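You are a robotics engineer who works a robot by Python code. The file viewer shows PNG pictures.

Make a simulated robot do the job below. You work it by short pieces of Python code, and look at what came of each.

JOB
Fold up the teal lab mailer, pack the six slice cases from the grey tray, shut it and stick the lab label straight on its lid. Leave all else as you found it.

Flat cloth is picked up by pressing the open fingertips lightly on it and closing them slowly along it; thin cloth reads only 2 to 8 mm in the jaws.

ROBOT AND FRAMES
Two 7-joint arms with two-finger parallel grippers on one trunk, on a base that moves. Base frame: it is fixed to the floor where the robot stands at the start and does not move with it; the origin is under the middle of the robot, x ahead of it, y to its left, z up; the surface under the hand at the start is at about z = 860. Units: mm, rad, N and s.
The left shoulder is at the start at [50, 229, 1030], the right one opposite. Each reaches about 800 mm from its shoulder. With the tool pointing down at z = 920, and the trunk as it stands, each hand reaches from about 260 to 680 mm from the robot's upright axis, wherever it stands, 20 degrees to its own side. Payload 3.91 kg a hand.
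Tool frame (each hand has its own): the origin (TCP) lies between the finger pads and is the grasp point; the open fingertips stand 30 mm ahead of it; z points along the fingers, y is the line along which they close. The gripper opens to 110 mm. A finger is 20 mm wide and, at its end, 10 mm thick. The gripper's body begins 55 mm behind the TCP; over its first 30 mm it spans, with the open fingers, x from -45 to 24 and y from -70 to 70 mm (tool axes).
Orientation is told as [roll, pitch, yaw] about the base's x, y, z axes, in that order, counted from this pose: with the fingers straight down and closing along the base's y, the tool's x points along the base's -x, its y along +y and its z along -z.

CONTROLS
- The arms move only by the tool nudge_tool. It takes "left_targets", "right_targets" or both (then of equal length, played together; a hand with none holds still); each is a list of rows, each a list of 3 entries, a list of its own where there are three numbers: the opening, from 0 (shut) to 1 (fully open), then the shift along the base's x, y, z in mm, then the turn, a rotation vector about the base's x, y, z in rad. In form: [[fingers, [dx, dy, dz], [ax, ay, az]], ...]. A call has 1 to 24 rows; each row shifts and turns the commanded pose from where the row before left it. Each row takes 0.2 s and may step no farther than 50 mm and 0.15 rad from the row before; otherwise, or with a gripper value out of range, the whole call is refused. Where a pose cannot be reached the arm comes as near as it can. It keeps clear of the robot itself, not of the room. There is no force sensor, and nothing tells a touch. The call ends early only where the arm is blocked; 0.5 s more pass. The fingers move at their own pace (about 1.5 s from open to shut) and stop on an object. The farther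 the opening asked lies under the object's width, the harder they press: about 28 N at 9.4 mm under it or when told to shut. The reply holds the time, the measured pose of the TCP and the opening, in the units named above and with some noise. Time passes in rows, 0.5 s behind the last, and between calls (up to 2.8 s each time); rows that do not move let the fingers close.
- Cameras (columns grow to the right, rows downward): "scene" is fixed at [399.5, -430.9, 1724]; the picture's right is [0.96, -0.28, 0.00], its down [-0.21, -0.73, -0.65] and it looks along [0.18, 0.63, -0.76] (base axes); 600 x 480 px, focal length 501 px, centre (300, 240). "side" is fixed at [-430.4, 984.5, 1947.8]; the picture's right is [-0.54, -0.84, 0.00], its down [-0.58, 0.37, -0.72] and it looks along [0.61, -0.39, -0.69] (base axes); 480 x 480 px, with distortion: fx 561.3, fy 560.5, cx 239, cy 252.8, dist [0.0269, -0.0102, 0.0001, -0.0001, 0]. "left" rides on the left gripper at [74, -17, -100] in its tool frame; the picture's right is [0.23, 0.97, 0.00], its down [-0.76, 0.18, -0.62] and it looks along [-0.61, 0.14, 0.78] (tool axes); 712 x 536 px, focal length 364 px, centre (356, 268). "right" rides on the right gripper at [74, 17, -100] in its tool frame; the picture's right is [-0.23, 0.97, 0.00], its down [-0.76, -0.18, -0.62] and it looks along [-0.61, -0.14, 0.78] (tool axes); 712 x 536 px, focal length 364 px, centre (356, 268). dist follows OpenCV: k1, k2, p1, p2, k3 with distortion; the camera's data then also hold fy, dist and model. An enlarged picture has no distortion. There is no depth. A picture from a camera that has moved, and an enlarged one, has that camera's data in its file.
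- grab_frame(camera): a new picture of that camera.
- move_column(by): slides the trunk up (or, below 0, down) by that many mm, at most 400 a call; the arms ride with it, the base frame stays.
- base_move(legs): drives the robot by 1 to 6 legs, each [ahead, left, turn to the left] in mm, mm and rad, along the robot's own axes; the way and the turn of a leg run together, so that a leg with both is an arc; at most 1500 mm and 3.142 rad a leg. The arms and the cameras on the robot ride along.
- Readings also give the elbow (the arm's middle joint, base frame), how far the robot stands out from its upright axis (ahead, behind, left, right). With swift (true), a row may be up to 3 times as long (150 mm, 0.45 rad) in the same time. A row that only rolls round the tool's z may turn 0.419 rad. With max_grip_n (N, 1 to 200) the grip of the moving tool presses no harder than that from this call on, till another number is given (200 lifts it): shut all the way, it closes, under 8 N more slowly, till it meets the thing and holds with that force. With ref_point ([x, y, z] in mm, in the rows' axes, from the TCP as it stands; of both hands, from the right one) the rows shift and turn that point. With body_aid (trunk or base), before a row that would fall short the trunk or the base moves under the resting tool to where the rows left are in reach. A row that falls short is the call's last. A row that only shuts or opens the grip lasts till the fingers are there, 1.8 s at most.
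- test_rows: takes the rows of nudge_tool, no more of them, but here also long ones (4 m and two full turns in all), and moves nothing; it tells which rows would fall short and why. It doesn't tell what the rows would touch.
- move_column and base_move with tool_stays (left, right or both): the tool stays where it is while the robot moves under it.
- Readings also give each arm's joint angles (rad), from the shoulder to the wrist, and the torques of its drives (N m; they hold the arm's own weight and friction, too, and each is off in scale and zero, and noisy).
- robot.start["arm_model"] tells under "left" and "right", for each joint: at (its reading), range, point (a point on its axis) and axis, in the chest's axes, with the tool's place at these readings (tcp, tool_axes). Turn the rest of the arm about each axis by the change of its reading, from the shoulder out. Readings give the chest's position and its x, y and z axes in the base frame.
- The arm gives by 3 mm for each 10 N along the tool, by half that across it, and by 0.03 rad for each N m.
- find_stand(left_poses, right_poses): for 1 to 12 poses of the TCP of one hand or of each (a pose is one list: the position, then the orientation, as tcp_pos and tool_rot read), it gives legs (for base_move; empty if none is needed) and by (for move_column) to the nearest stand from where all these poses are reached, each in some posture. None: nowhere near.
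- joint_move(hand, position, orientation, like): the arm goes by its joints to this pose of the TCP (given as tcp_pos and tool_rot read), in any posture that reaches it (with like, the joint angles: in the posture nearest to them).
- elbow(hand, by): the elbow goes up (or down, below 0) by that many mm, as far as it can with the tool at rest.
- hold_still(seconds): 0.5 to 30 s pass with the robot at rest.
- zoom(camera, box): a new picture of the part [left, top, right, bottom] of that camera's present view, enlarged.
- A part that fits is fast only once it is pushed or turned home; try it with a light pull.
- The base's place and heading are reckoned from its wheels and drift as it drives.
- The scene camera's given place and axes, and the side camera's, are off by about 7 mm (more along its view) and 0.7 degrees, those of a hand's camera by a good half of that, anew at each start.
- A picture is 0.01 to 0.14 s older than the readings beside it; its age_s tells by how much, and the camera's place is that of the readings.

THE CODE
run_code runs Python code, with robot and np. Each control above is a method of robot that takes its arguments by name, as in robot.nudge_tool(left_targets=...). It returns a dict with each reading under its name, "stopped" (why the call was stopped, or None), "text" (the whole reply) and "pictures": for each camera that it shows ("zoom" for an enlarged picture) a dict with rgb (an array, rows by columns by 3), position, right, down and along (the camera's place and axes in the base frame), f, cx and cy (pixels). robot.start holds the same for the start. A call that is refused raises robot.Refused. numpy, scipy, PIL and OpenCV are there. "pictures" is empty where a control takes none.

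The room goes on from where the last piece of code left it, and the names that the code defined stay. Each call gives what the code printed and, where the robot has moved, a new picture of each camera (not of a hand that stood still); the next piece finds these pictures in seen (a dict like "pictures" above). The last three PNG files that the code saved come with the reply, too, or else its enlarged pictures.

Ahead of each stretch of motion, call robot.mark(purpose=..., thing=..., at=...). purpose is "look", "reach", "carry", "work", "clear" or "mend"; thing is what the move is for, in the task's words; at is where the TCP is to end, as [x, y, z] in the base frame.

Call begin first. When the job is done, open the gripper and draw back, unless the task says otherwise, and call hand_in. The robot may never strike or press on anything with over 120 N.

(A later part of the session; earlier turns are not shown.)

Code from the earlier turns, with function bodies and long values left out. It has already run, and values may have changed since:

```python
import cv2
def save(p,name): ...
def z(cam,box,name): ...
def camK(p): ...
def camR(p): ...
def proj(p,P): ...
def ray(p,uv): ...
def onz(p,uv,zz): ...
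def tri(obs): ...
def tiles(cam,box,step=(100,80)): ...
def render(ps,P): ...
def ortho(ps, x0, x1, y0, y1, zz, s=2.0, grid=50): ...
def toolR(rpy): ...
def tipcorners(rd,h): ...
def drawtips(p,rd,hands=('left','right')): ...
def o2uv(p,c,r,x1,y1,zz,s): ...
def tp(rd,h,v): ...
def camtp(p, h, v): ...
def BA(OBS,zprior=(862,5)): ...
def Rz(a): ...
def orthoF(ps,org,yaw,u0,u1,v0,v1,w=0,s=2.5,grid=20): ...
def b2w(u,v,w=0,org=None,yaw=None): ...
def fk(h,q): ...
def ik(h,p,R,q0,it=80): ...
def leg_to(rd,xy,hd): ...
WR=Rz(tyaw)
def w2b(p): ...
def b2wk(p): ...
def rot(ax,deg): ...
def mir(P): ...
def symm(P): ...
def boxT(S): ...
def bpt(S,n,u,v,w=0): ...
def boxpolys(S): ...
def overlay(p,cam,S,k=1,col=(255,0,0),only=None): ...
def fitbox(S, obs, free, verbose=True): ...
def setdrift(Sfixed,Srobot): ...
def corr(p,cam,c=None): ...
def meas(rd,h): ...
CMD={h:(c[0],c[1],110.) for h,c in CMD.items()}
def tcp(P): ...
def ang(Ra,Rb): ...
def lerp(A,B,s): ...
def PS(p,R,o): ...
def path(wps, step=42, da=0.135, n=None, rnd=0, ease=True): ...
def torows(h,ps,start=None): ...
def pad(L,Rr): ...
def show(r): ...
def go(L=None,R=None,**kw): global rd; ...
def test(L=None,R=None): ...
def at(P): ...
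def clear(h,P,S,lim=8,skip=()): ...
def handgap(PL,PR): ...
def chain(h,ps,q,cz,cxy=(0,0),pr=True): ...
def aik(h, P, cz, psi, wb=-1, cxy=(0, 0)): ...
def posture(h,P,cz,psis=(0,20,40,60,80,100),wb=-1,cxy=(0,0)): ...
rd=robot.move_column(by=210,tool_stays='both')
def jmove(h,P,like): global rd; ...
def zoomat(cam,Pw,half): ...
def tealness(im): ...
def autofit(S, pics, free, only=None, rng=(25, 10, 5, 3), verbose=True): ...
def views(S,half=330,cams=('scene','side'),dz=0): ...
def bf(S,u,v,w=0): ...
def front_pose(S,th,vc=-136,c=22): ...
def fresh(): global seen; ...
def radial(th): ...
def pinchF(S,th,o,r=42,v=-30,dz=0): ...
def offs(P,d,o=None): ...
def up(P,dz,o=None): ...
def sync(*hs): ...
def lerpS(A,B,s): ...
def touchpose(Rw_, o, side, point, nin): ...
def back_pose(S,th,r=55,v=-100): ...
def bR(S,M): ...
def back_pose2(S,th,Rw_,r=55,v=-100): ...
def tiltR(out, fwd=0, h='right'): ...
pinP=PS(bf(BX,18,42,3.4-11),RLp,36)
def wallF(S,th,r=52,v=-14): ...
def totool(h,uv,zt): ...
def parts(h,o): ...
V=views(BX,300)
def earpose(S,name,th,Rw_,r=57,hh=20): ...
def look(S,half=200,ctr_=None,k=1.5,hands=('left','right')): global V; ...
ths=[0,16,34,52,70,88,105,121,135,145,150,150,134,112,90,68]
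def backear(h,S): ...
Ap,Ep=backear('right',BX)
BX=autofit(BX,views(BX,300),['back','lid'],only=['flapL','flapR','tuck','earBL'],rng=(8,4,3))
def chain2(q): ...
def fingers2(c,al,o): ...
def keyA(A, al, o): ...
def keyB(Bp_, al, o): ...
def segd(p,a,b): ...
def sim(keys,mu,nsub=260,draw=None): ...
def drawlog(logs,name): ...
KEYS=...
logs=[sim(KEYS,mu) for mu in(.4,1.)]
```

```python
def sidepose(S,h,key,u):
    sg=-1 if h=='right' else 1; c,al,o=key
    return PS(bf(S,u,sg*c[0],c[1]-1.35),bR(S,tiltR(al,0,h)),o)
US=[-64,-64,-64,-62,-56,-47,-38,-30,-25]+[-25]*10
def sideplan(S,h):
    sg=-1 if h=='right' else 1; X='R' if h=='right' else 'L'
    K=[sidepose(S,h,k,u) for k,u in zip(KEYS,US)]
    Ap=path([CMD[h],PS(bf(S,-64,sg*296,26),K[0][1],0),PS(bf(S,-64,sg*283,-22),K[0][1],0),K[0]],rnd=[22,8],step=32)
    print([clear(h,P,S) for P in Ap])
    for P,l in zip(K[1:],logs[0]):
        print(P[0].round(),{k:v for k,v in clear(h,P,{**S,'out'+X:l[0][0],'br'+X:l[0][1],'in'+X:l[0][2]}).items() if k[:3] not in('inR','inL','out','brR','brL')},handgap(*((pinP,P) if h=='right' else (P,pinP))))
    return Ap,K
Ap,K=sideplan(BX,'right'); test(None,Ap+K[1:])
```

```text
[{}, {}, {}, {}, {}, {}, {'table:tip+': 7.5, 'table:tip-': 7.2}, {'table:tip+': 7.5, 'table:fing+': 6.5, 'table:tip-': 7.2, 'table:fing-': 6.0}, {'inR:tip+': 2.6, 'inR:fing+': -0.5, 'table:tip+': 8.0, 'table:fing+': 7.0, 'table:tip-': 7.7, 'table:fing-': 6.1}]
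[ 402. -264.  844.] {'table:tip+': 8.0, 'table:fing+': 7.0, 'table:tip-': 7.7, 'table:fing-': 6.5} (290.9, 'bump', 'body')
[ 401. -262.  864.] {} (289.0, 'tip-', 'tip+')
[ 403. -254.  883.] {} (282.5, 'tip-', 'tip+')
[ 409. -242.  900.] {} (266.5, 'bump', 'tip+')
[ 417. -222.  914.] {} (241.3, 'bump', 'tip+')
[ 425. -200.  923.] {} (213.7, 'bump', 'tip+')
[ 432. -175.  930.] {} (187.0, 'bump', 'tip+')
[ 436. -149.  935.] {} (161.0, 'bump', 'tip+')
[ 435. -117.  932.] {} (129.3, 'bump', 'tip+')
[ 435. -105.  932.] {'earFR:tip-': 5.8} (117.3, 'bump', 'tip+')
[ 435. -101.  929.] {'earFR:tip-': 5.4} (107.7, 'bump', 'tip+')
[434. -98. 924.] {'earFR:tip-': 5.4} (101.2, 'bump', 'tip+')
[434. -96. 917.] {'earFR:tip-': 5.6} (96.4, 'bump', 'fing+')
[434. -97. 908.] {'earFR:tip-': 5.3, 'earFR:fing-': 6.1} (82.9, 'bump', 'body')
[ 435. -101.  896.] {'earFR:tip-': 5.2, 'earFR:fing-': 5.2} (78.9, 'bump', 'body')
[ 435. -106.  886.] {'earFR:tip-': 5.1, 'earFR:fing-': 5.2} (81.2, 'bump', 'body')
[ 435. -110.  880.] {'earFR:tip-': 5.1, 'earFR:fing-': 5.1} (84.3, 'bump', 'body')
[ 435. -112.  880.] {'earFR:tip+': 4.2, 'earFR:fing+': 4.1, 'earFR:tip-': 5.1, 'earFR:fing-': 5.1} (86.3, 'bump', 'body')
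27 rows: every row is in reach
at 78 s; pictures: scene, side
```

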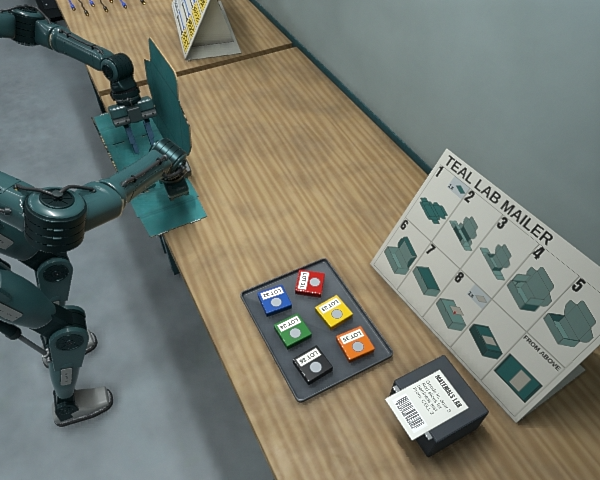

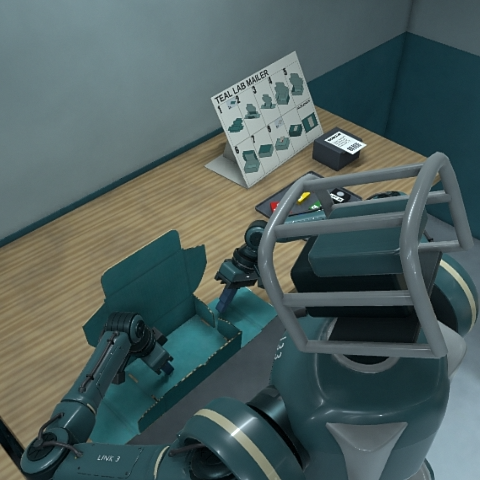

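```python
sync('right')
KEYS[0]=keyA((258,-17),32,0); US[:4]=[-66,-66,-66,-63]
def sideplan(S,h):
    sg=-1 if h=='right' else 1
    K=[sidepose(S,h,k,u) for k,u in zip(KEYS,US)]
    Ap=path([CMD[h],PS(bf(S,-66,sg*296,26),K[0][1],0),PS(bf(S,-66,sg*284,-20),K[0][1],0),K[0]],rnd=[22,8],step=32)
    return Ap,K
Ap,K=sideplan(BX,'right')
robot.mark(purpose='reach',thing='right side panel of the teal lab mailer',at=at(K[0]))
go(None,Ap)
Sp=path([CMD['right']]+K[1:8],step=17,da=.12)
robot.mark(purpose='work',thing='right side wall of the teal lab mailer: raise it',at=at(Sp[-1]))
go(None,Sp); fresh()
G={**BX,'outR':58,'brR':15,'inR':12}
look(G,170,(0,-130,60))
```

```text
left tip [469.   44.4 866.2] err [-0.3  0.6 10.8] rot err [-0.3 -0.4  0.5] open 35.6 elbow [ 297.  367. 1109.] q [1.07, 0.52, -1.4, 1.56, 1.33, -1.17, -0.59]
right tip [ 399.4 -265.6  840.4] err [-0.1  0.1  1.2] rot err [-0.3  0.1 -0.2] open 0.2 elbow [ 171. -507. 1170.] q [1.03, 1.17, -1.58, 1.67, 1.91, -0.89, 0.19]
t 80.2 chest [-0.0000e+00 -8.0000e-01  1.2396e+03] stopped None
left tip [470.6  44.6 866.1] err [ 1.3  0.7 10.7] rot err [-0.3 -0.5  0.5] open 35.3 elbow [ 300.  367. 1111.] q [1.07, 0.52, -1.4, 1.56, 1.33, -1.17, -0.59]
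right tip [ 432.6 -173.6  930.2] err [0.3 1.  0. ] rot err [ 0.1  0.2 -0.2] open 47.4 elbow [ 193. -495. 1160.] q [1.03, 1.08, -1.44, 1.63, 2.34, -0.94, 0.02]
t 82.8 chest [ 0.0000e+00 -1.1000e+00  1.2393e+03] stopped None
at 83 s; pictures: scene, right, side, a1.png, a2.png
```

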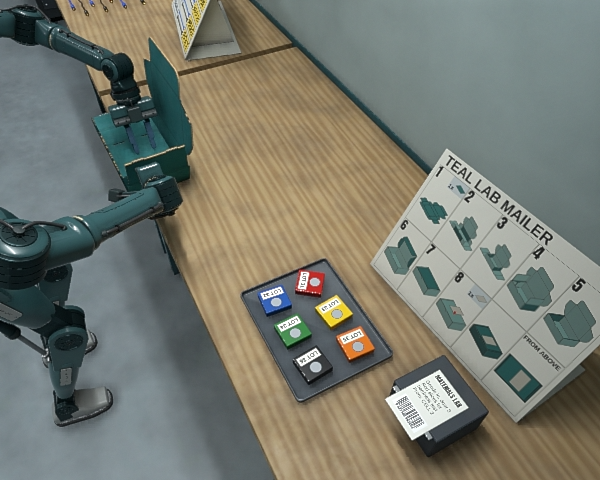

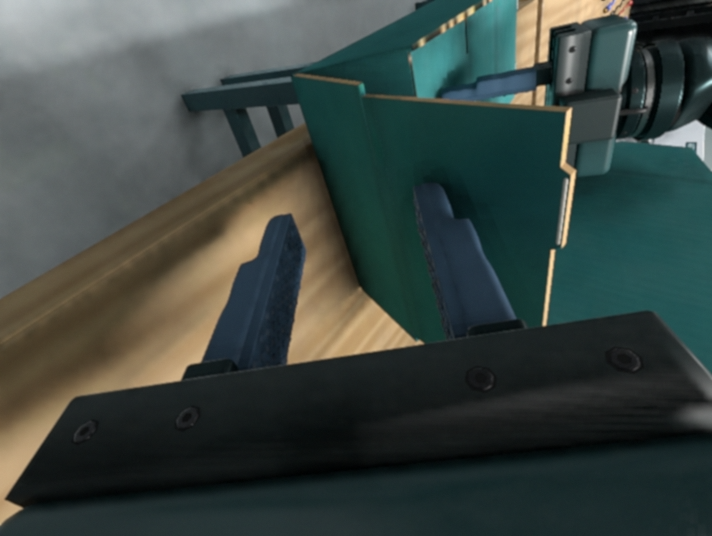

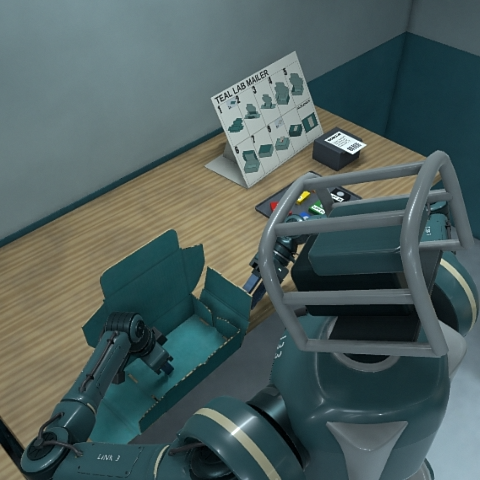

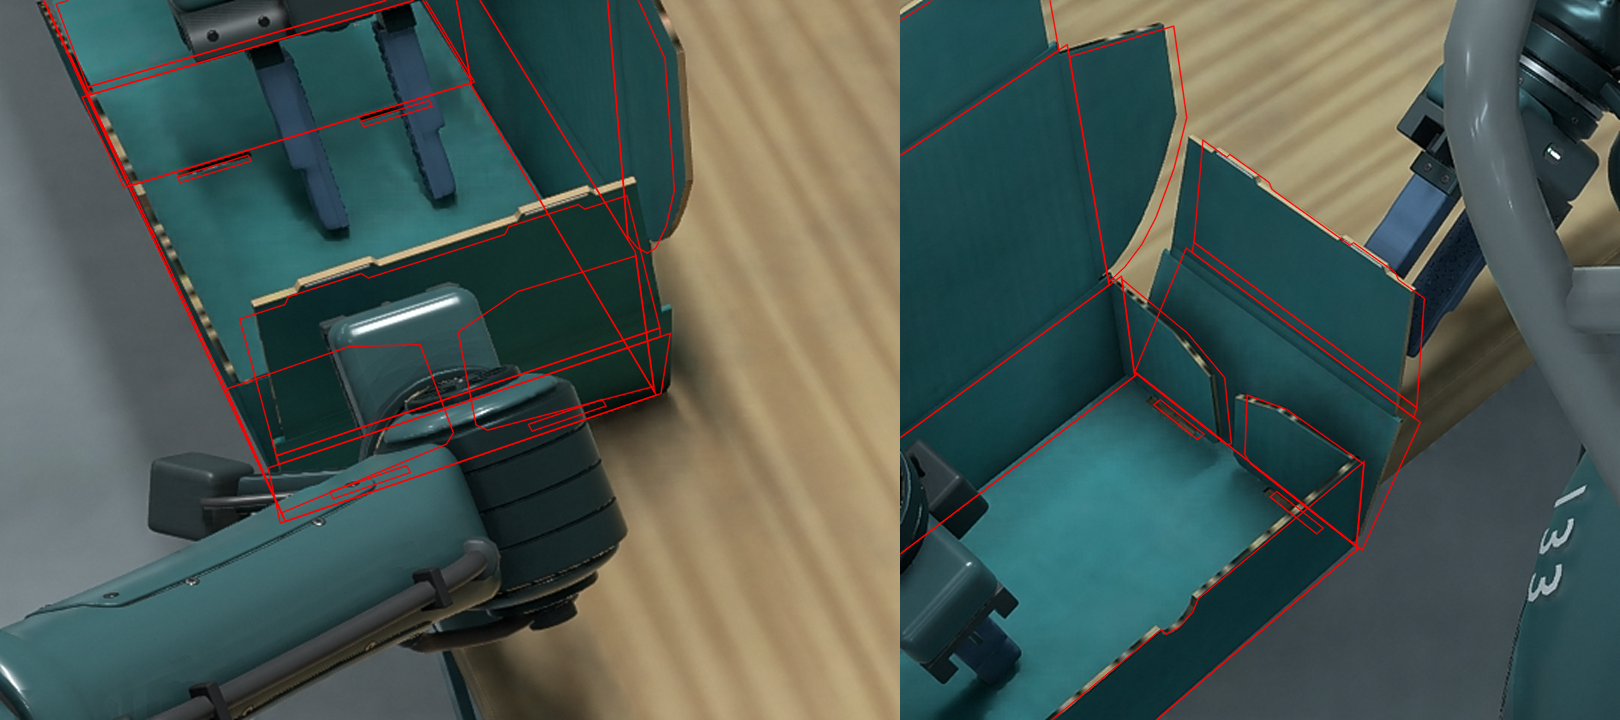

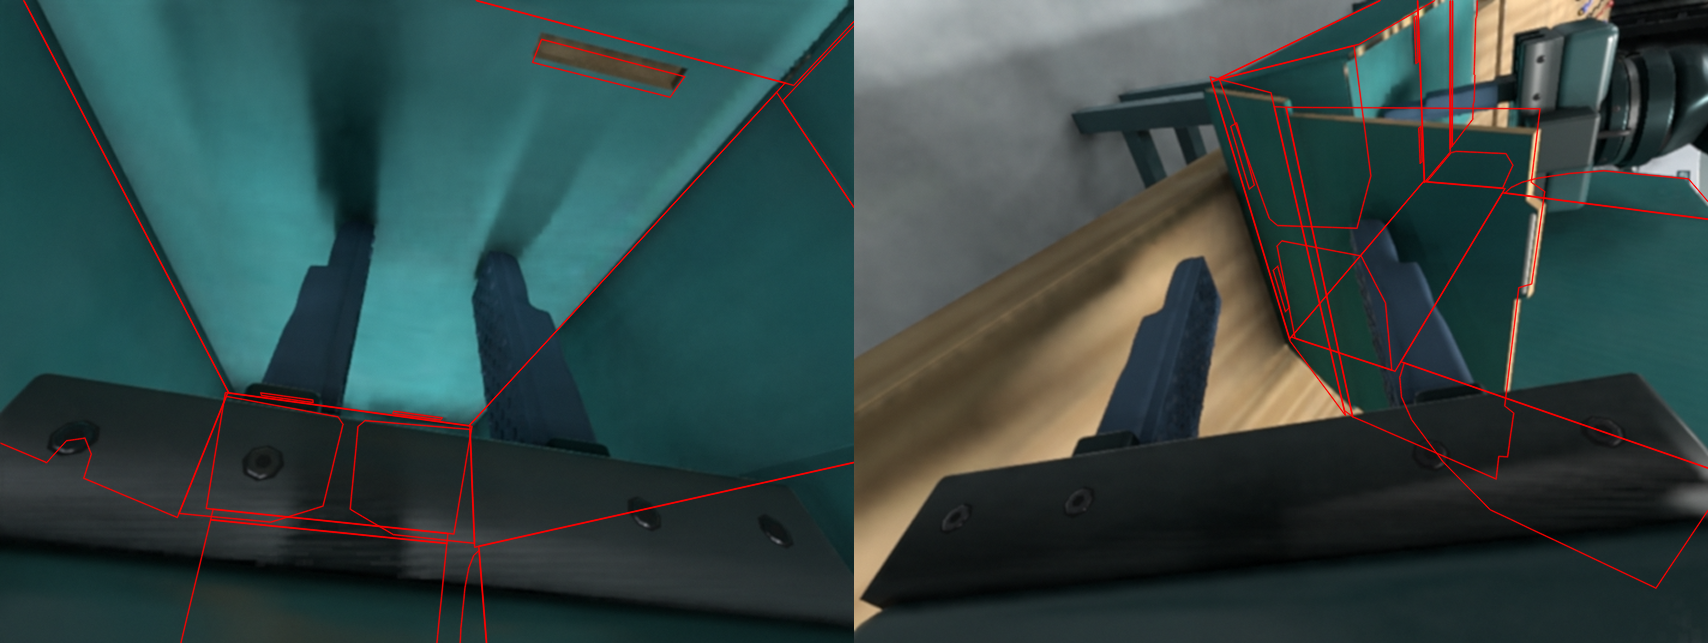

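```python
VV=views(BX,300); BX=autofit(BX,VV,['x','y','yaw'],only=['inL','earBL','earFL','flapL','flapR','tuck'],rng=(8,4,3))
sync('right')
K=[sidepose(BX,'right',k,u) for k,u in zip(KEYS,US)]
Sp=path([CMD['right']]+K[8:12],step=15,da=.12)
pinP=up(pinP,-3)
robot.mark(purpose='work',thing='right side wall of the teal lab mailer: stand it up and roll it over',at=at(Sp[-1]))
go([pinP],Sp); fresh(); print(rd['right_joint torques'])
G={**BX,'outR':90,'brR':58,'inR':20}
look(G,150,(0,-100,50))
```

```text
{'x': 457.85, 'y': 3.15, 'yaw': 3.02} n 91 med 0.33
left tip [470.6  44.6 866. ] err [ 1.3  0.7 13.6] rot err [-0.3 -0.4  0.5] open 35.3 elbow [ 300.  367. 1111.] q [1.07, 0.52, -1.4, 1.55, 1.33, -1.17, -0.59]
right tip [ 438.1 -100.   931.2] err [-0.2 -0.1  2.5] rot err [ 0.1 -0.5 -0.2] open 45.5 elbow [ 251. -461. 1175.] q [1.27, 0.9, -1.64, 1.75, 1.97, -0.83, 0.52]
t 84.7 chest [-4.0000e-01  2.0000e-01  1.2392e+03] stopped None
[9.57, -0.95, 5.55, 1.05, 0.6, 0.38, -0.01]
at 85 s; pictures: scene, right, side, a1.png, a2.png
```

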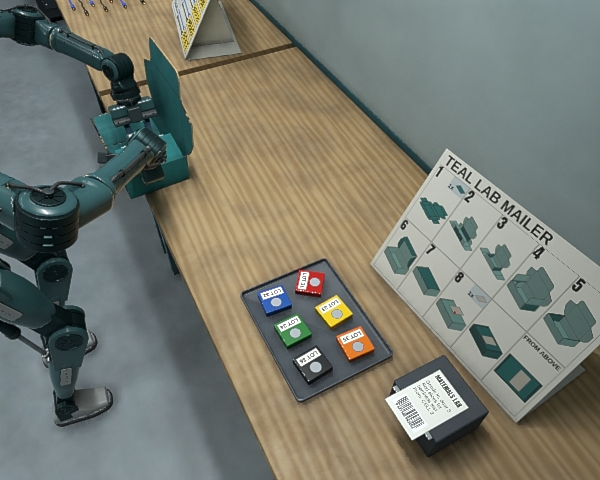

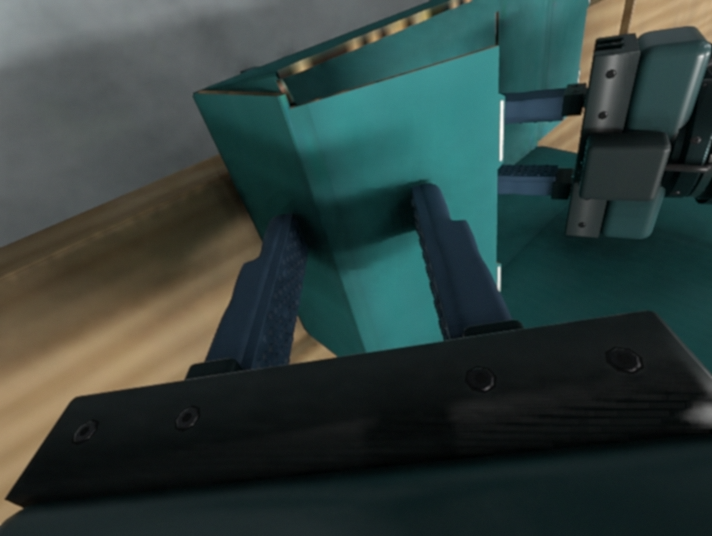

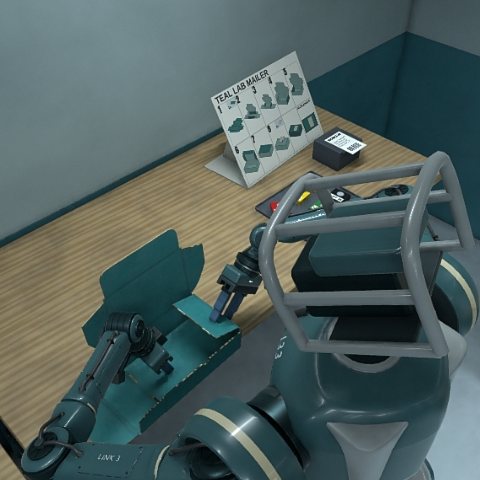

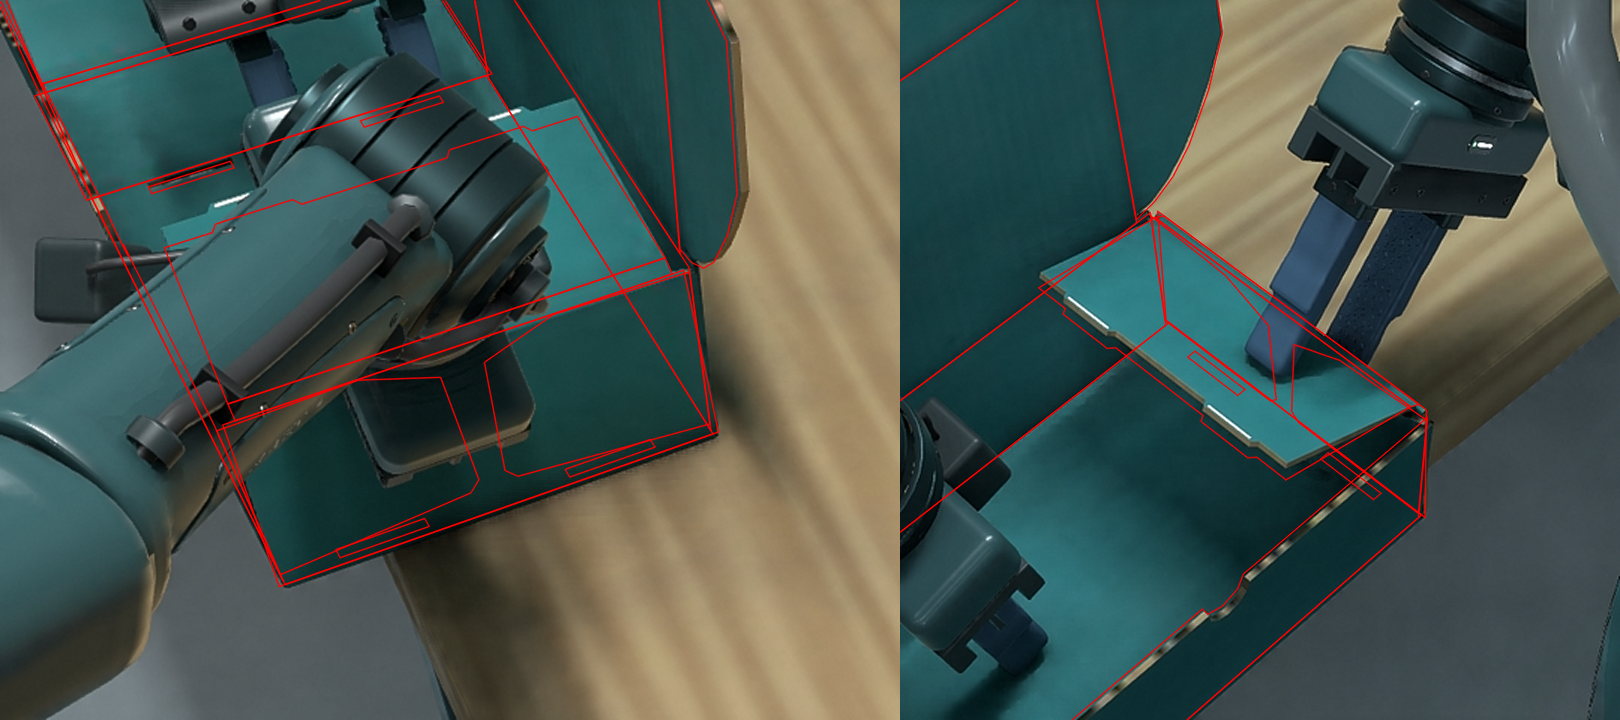

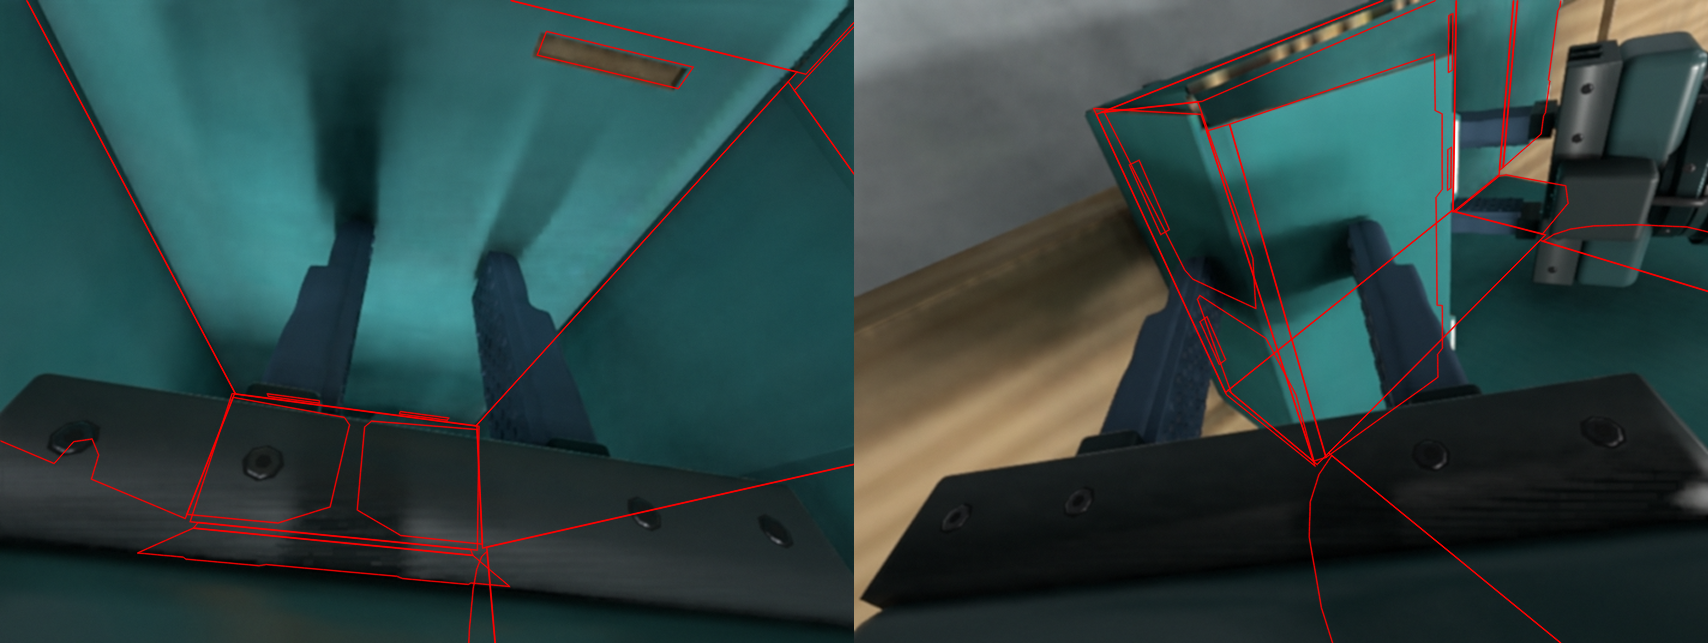

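```python
Sp=path([CMD['right']]+K[12:17],step=9,da=.11)
robot.mark(purpose='work',thing='right inner wall of the teal lab mailer: roll it down',at=at(Sp[-1]))
go(None,Sp); fresh(); print(rd['right_joint torques'])
G={**BX,'outR':90,'brR':86,'inR':79}
look(G,130,(0,-100,40))
```

```text
left tip [470.6  44.6 866. ] err [ 1.3  0.7 13.6] rot err [-0.3 -0.4  0.5] open 35.3 elbow [ 297.  364. 1111.] q [1.08, 0.52, -1.41, 1.55, 1.34, -1.16, -0.59]
right tip [ 439.6 -107.1  890.8] err [ 1.  -1.5  5.2] rot err [-0.5 -0.4 -0.1] open 23.7 elbow [ 337. -360. 1227.] q [1.56, 0.49, -1.97, 1.73, 1.48, -1.18, 1.2]
t 87.4 chest [-6.0000e-01  1.0000e-01  1.2387e+03] stopped None
[8.33, -2.25, 4.58, 0.95, 0.54, 1.17, 0.06]
at 87 s; pictures: scene, right, side, a1.png, a2.png
```

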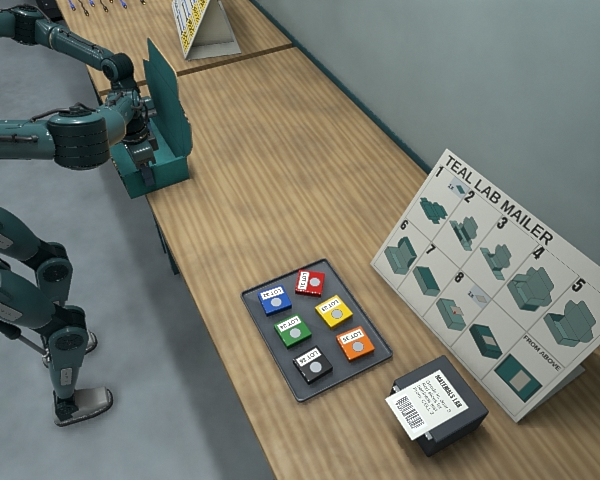

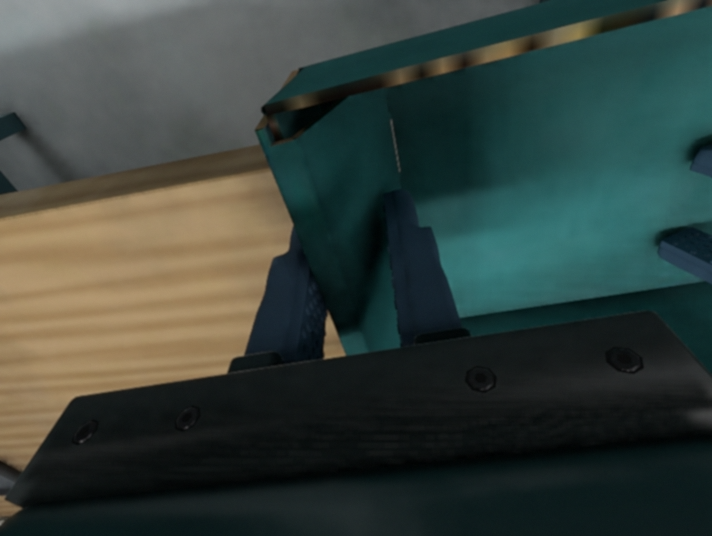

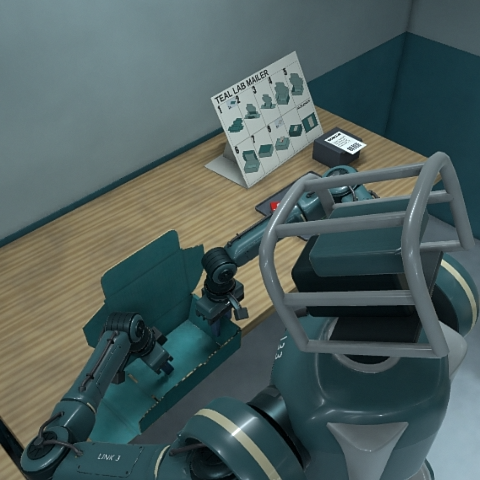

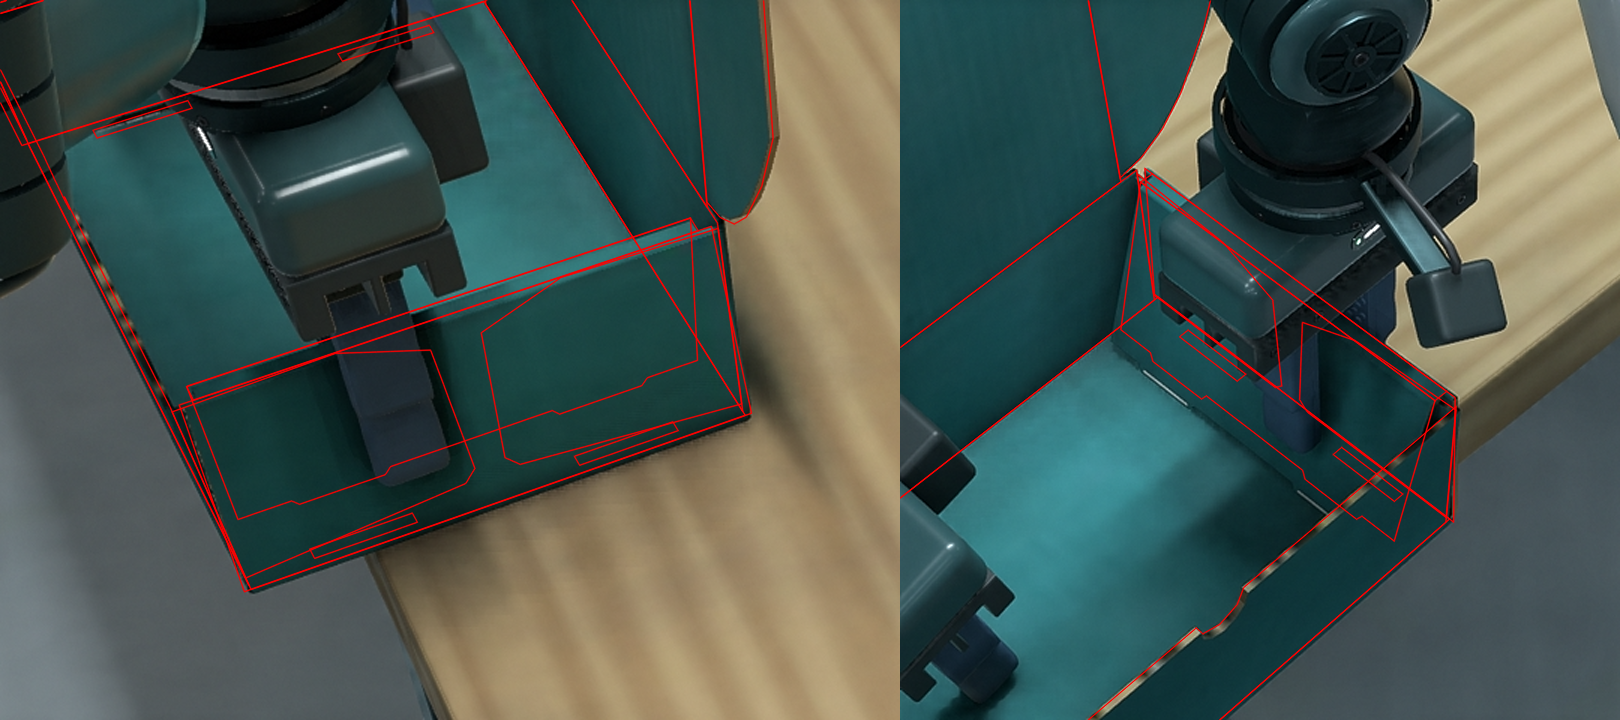

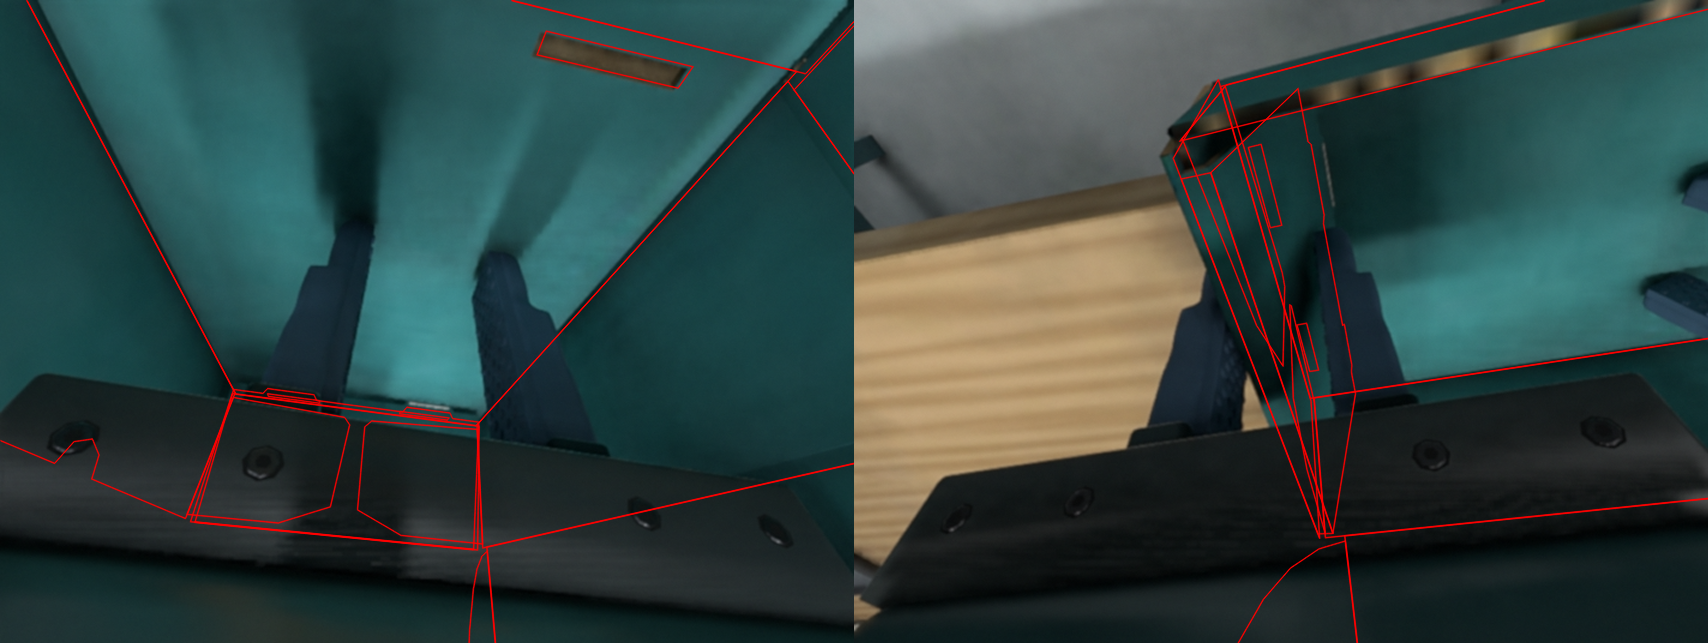

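```python
def sq(S,h,s,z,o,u=-25): return sidepose(S,h,(np.array([s,z],float),0,o),u)
Sp=[sq(BX,'right',109,27,19),sq(BX,'right',111,28,15),sq(BX,'right',112.5,28.5,11),sq(BX,'right',113.8,28.5,6),sq(BX,'right',113.8,28.5,0),sq(BX,'right',113.8,28.5,0),sq(BX,'right',113.8,28.5,0)]
robot.mark(purpose='work',thing='right inner wall of the teal lab mailer: press its tabs into the slots',at=at(Sp[-1]))
go(None,Sp,max_grip_n=200); fresh(); print(rd['right_joint torques'])
G={**BX,'outR':90,'brR':90,'inR':90}
V=[(zoomat('side',bf(BX,0,-105,20),90),'side'),(zoomat('left',bf(BX,0,-111,10),90),'left')]
save(V[0][0],'a1.png'); save(V[1][0],'a2.png')
```

```text
left tip [470.4  44.4 866. ] err [ 1.1  0.5 13.6] rot err [-0.5 -0.4  0.3] open 35.3 elbow [ 297.  364. 1111.] q [1.08, 0.52, -1.41, 1.55, 1.34, -1.16, -0.59]
right tip [ 438.3 -109.9  892.3] err [-0.6  1.9  2.2] rot err [ 0.9 -0.4 -0.3] open 17.6 elbow [ 327. -369. 1229.] q [1.56, 0.52, -1.96, 1.74, 1.49, -1.16, 1.19]
t 89.0 chest [-0.0000e+00  6.0000e-01  1.2387e+03] stopped None
[11.68, 0.15, 4.02, 0.26, 0.15, -1.04, -0.05]
at 89 s; pictures: scene, right, side, a1.png, a2.png
```

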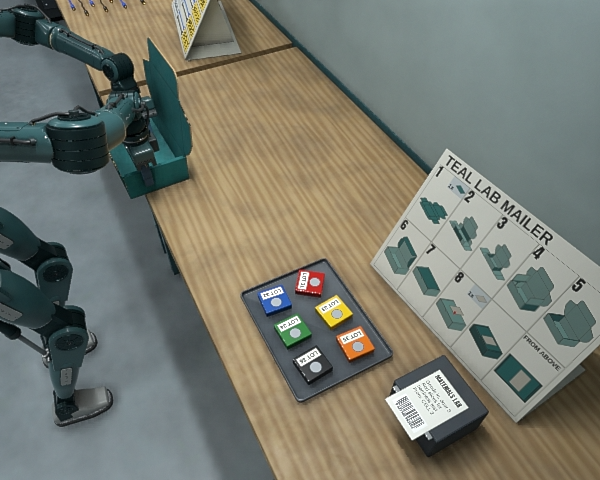

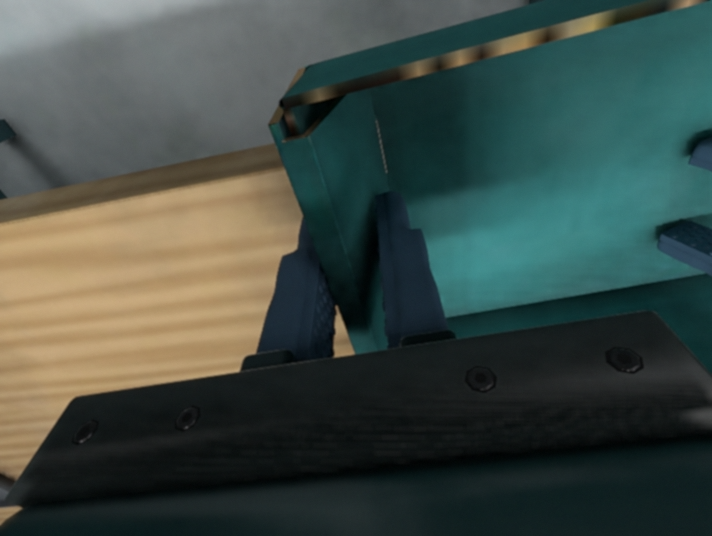

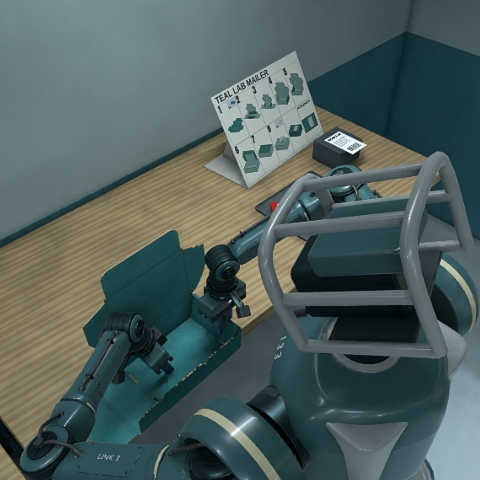

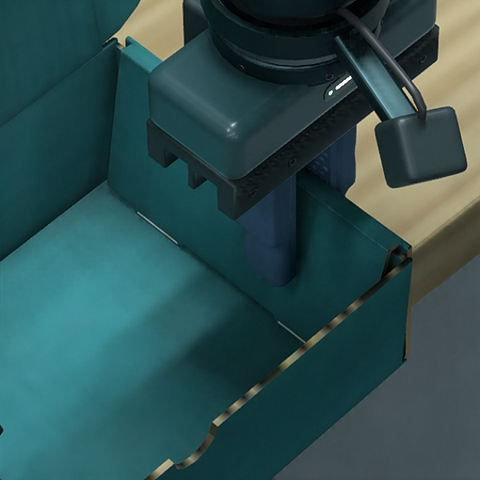

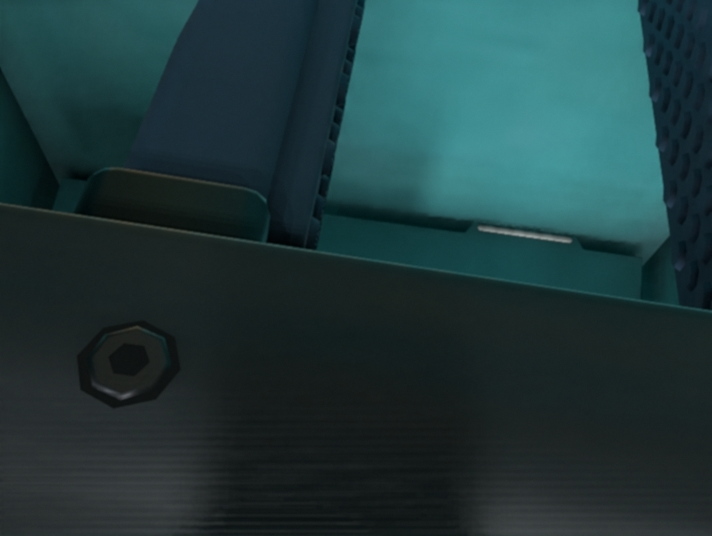

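```python
p=robot.zoom(camera='right',box=[250,50,410,170])['pictures']['zoom']; 
g=lambda im,gam=.6:(255*(im/255.)**gam).astype(np.uint8)
save(g(p['rgb']),'a1.png')
p2=robot.zoom(camera='side',box=[185,305,265,385])['pictures']['zoom']; save(cv2.resize(g(p2['rgb']),None,fx=2,fy=2,interpolation=cv2.INTER_CUBIC),'a2.png')
c=corr(p,'right')
def onplane(p,cam,uv,S,axis,val):
    c=corr(p,cam); R=rot('z',S['yaw']); o=(b2wk(c['position'])-bf(S,0,0))@R; v=(ray(c,uv)@WR)@R
    return (o+v*(val-o[axis])/v[axis]).round(1)
print(onplane(seen['right'],'right',(381,146),BX,2,1.0))
```

```text
[-42.7 -97.2   1. ]
at 89 s; pictures: a1.png, a2.png
```

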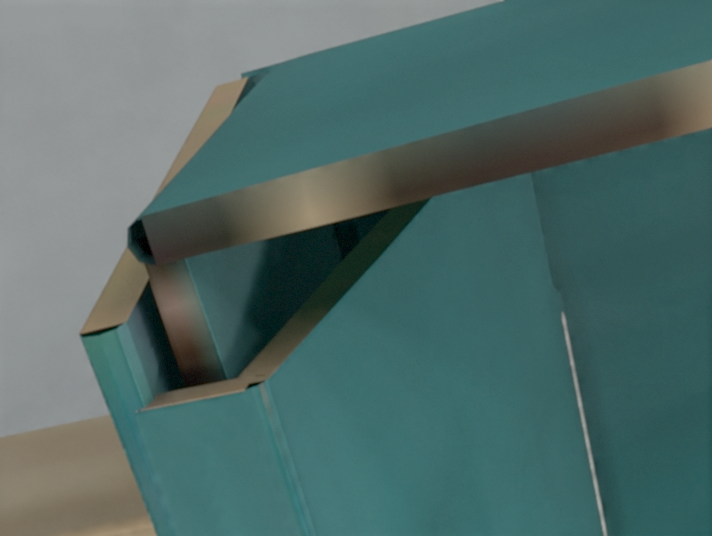

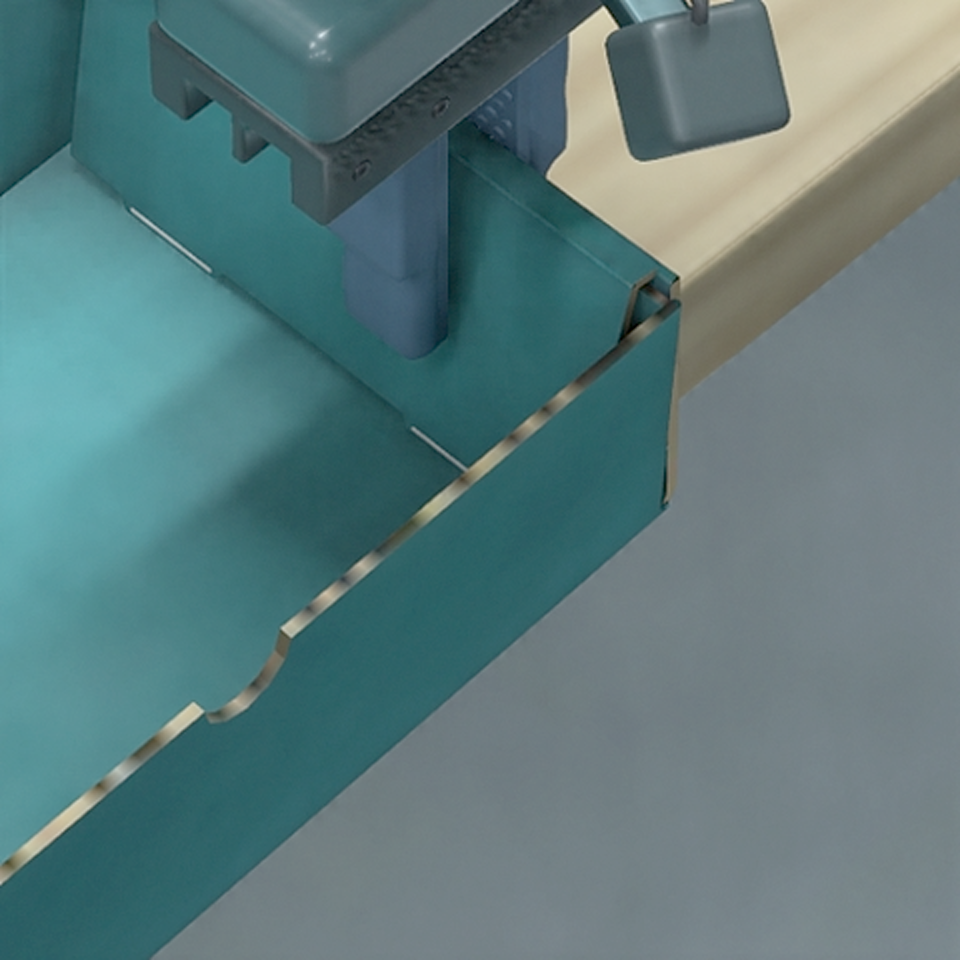

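```python
Sp=[sq(BX,'right',109,27,22),sq(BX,'right',106.5,25,27),sq(BX,'right',106,17,28),sq(BX,'right',106,9,28),sq(BX,'right',106,5,28),sq(BX,'right',106,5,28),
sq(BX,'right',108,5.5,22),sq(BX,'right',110,7,14),sq(BX,'right',112,9,6),sq(BX,'right',113.5,11,0),sq(BX,'right',113.8,13,0),sq(BX,'right',113.8,13,0)]
robot.mark(purpose='work',thing='right inner wall of the teal lab mailer: press its tabs into the slots',at=at(Sp[-1]))
go(None,Sp); fresh(); print(rd['right_joint torques'])
save(g(robot.zoom(camera='right',box=[230,40,470,220])['pictures']['zoom']['rgb']),'a1.png')
save(cv2.resize(g(robot.zoom(camera='side',box=[185,305,265,385])['pictures']['zoom']['rgb']),None,fx=2,fy=2,interpolation=cv2.INTER_CUBIC),'a2.png')
```

```text
left tip [470.2  44.3 866.5] err [ 0.9  0.4 14.1] rot err [-0.5 -0.2  0.2] open 35.3 elbow [ 297.  364. 1111.] q [1.08, 0.52, -1.41, 1.56, 1.34, -1.17, -0.59]
right tip [ 437.8 -113.7  870.9] err [-1.  -1.9 -3.7] rot err [-0.4  0.  -0.1] open 8.8 elbow [ 332. -366. 1216.] q [1.52, 0.51, -1.98, 1.71, 1.46, -1.16, 1.19]
t 91.6 chest [ 9.0000e-01 -8.0000e-01  1.2388e+03] stopped None
[14.62, -1.96, 7.83, 1.01, 0.54, 0.23, -0.19]
at 92 s; pictures: scene, right, side, a1.png, a2.png
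```

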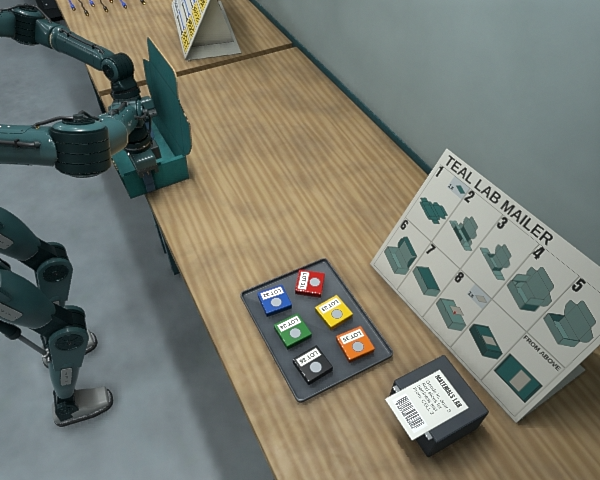

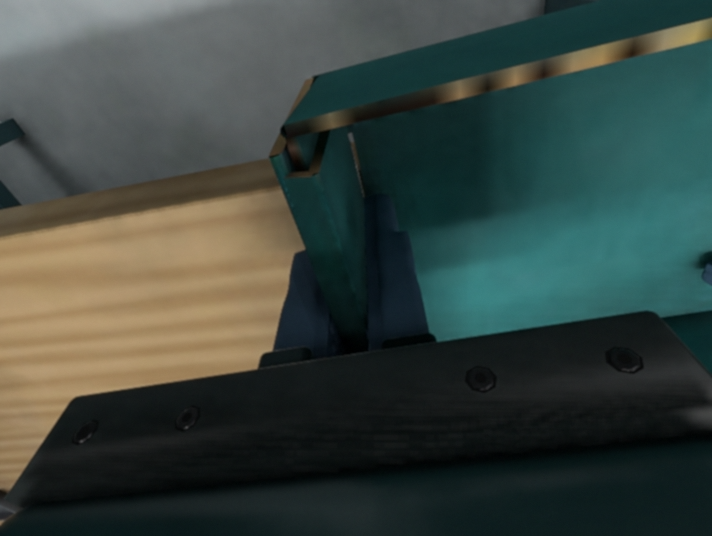

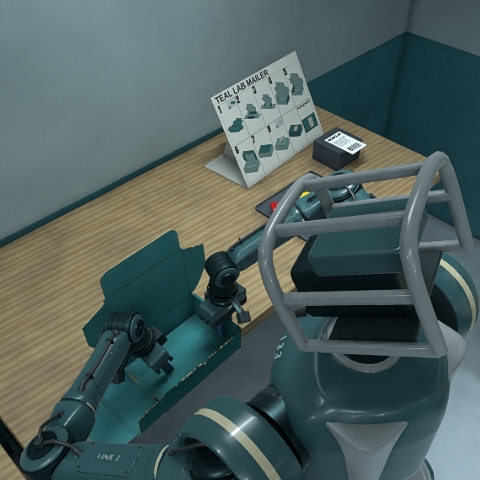

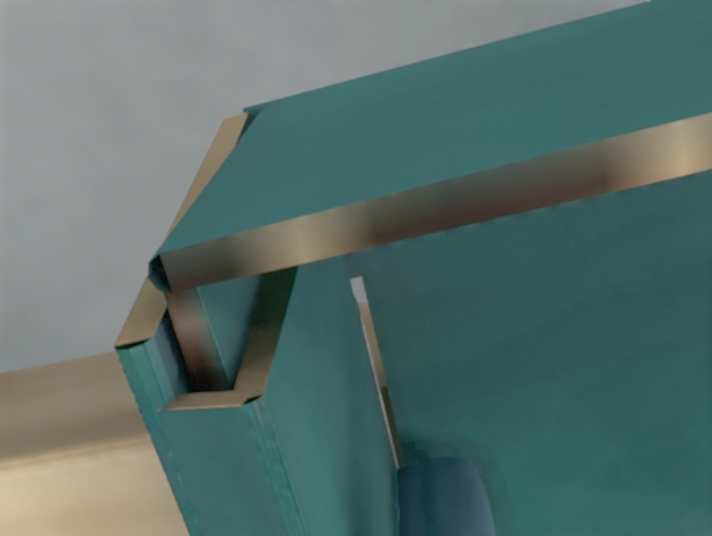

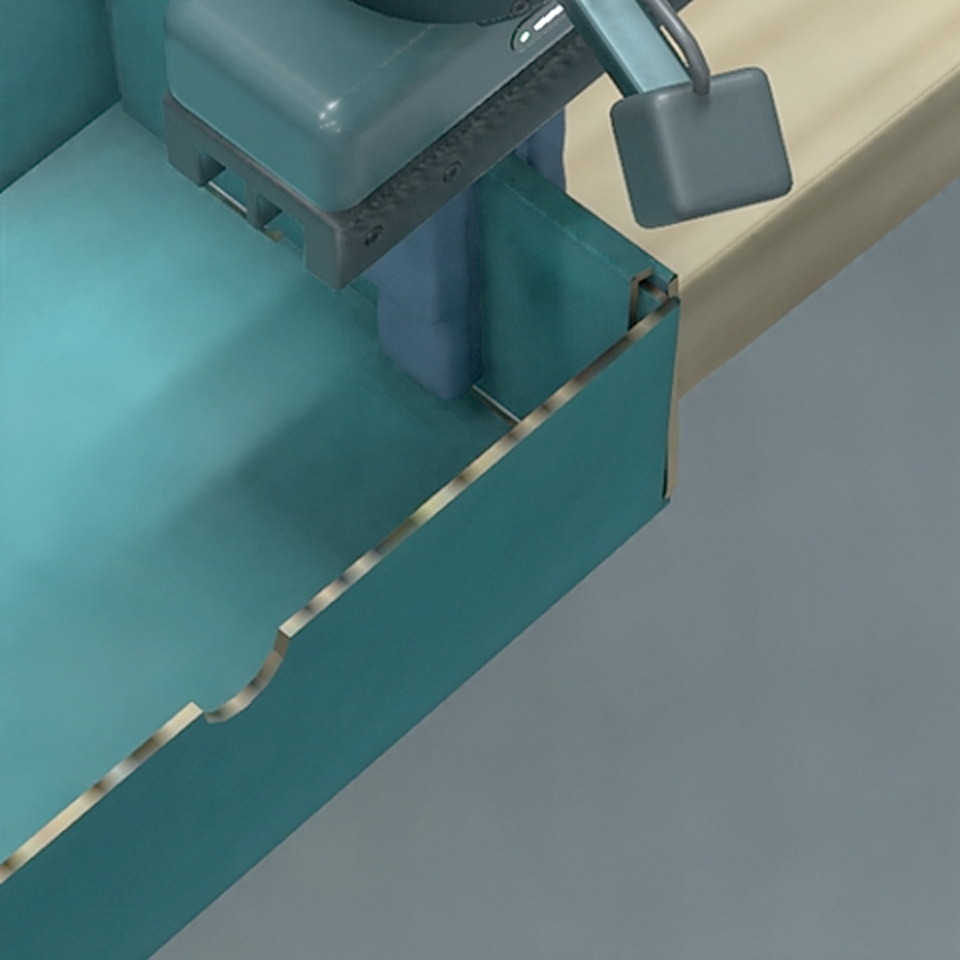

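```python
Sp=[sq(BX,'right',113,9,0),sq(BX,'right',113,5,0),sq(BX,'right',113,3,0),sq(BX,'right',113,3,0),sq(BX,'right',113,5,12),sq(BX,'right',111,9,24),sq(BX,'right',109,20,32),sq(BX,'right',109,34,32)]
robot.mark(purpose='work',thing='right inner wall of the teal lab mailer: seat the tabs and let go',at=at(Sp[-1]))
go(None,Sp); fresh(); print(rd['right_joint torques'])
save(g(robot.zoom(camera='right',box=[230,40,470,220])['pictures']['zoom']['rgb']),'a1.png')
save(cv2.resize(g(robot.zoom(camera='side',box=[185,305,265,385])['pictures']['zoom']['rgb']),None,fx=2,fy=2,interpolation=cv2.INTER_CUBIC),'a2.png')
```

```text
left tip [470.3  44.3 866. ] err [ 1.   0.4 13.6] rot err [-0.6 -0.4  0.3] open 35.3 elbow [ 298.  363. 1110.] q [1.08, 0.52, -1.41, 1.55, 1.34, -1.16, -0.59]
right tip [ 438.6 -106.5  896.5] err [-0.   0.5  0.9] rot err [-0.5 -0.1  0.2] open 31.8 elbow [ 331. -365. 1227.] q [1.55, 0.51, -1.94, 1.73, 1.48, -1.2, 1.19]
t 93.6 chest [-0.0000e+00 -7.0000e-01  1.2399e+03] stopped None
[12.52, -0.58, 5.62, -0.2, 0.14, -0.08, 0.06]
at 94 s; pictures: scene, right, side, a1.png, a2.png
```

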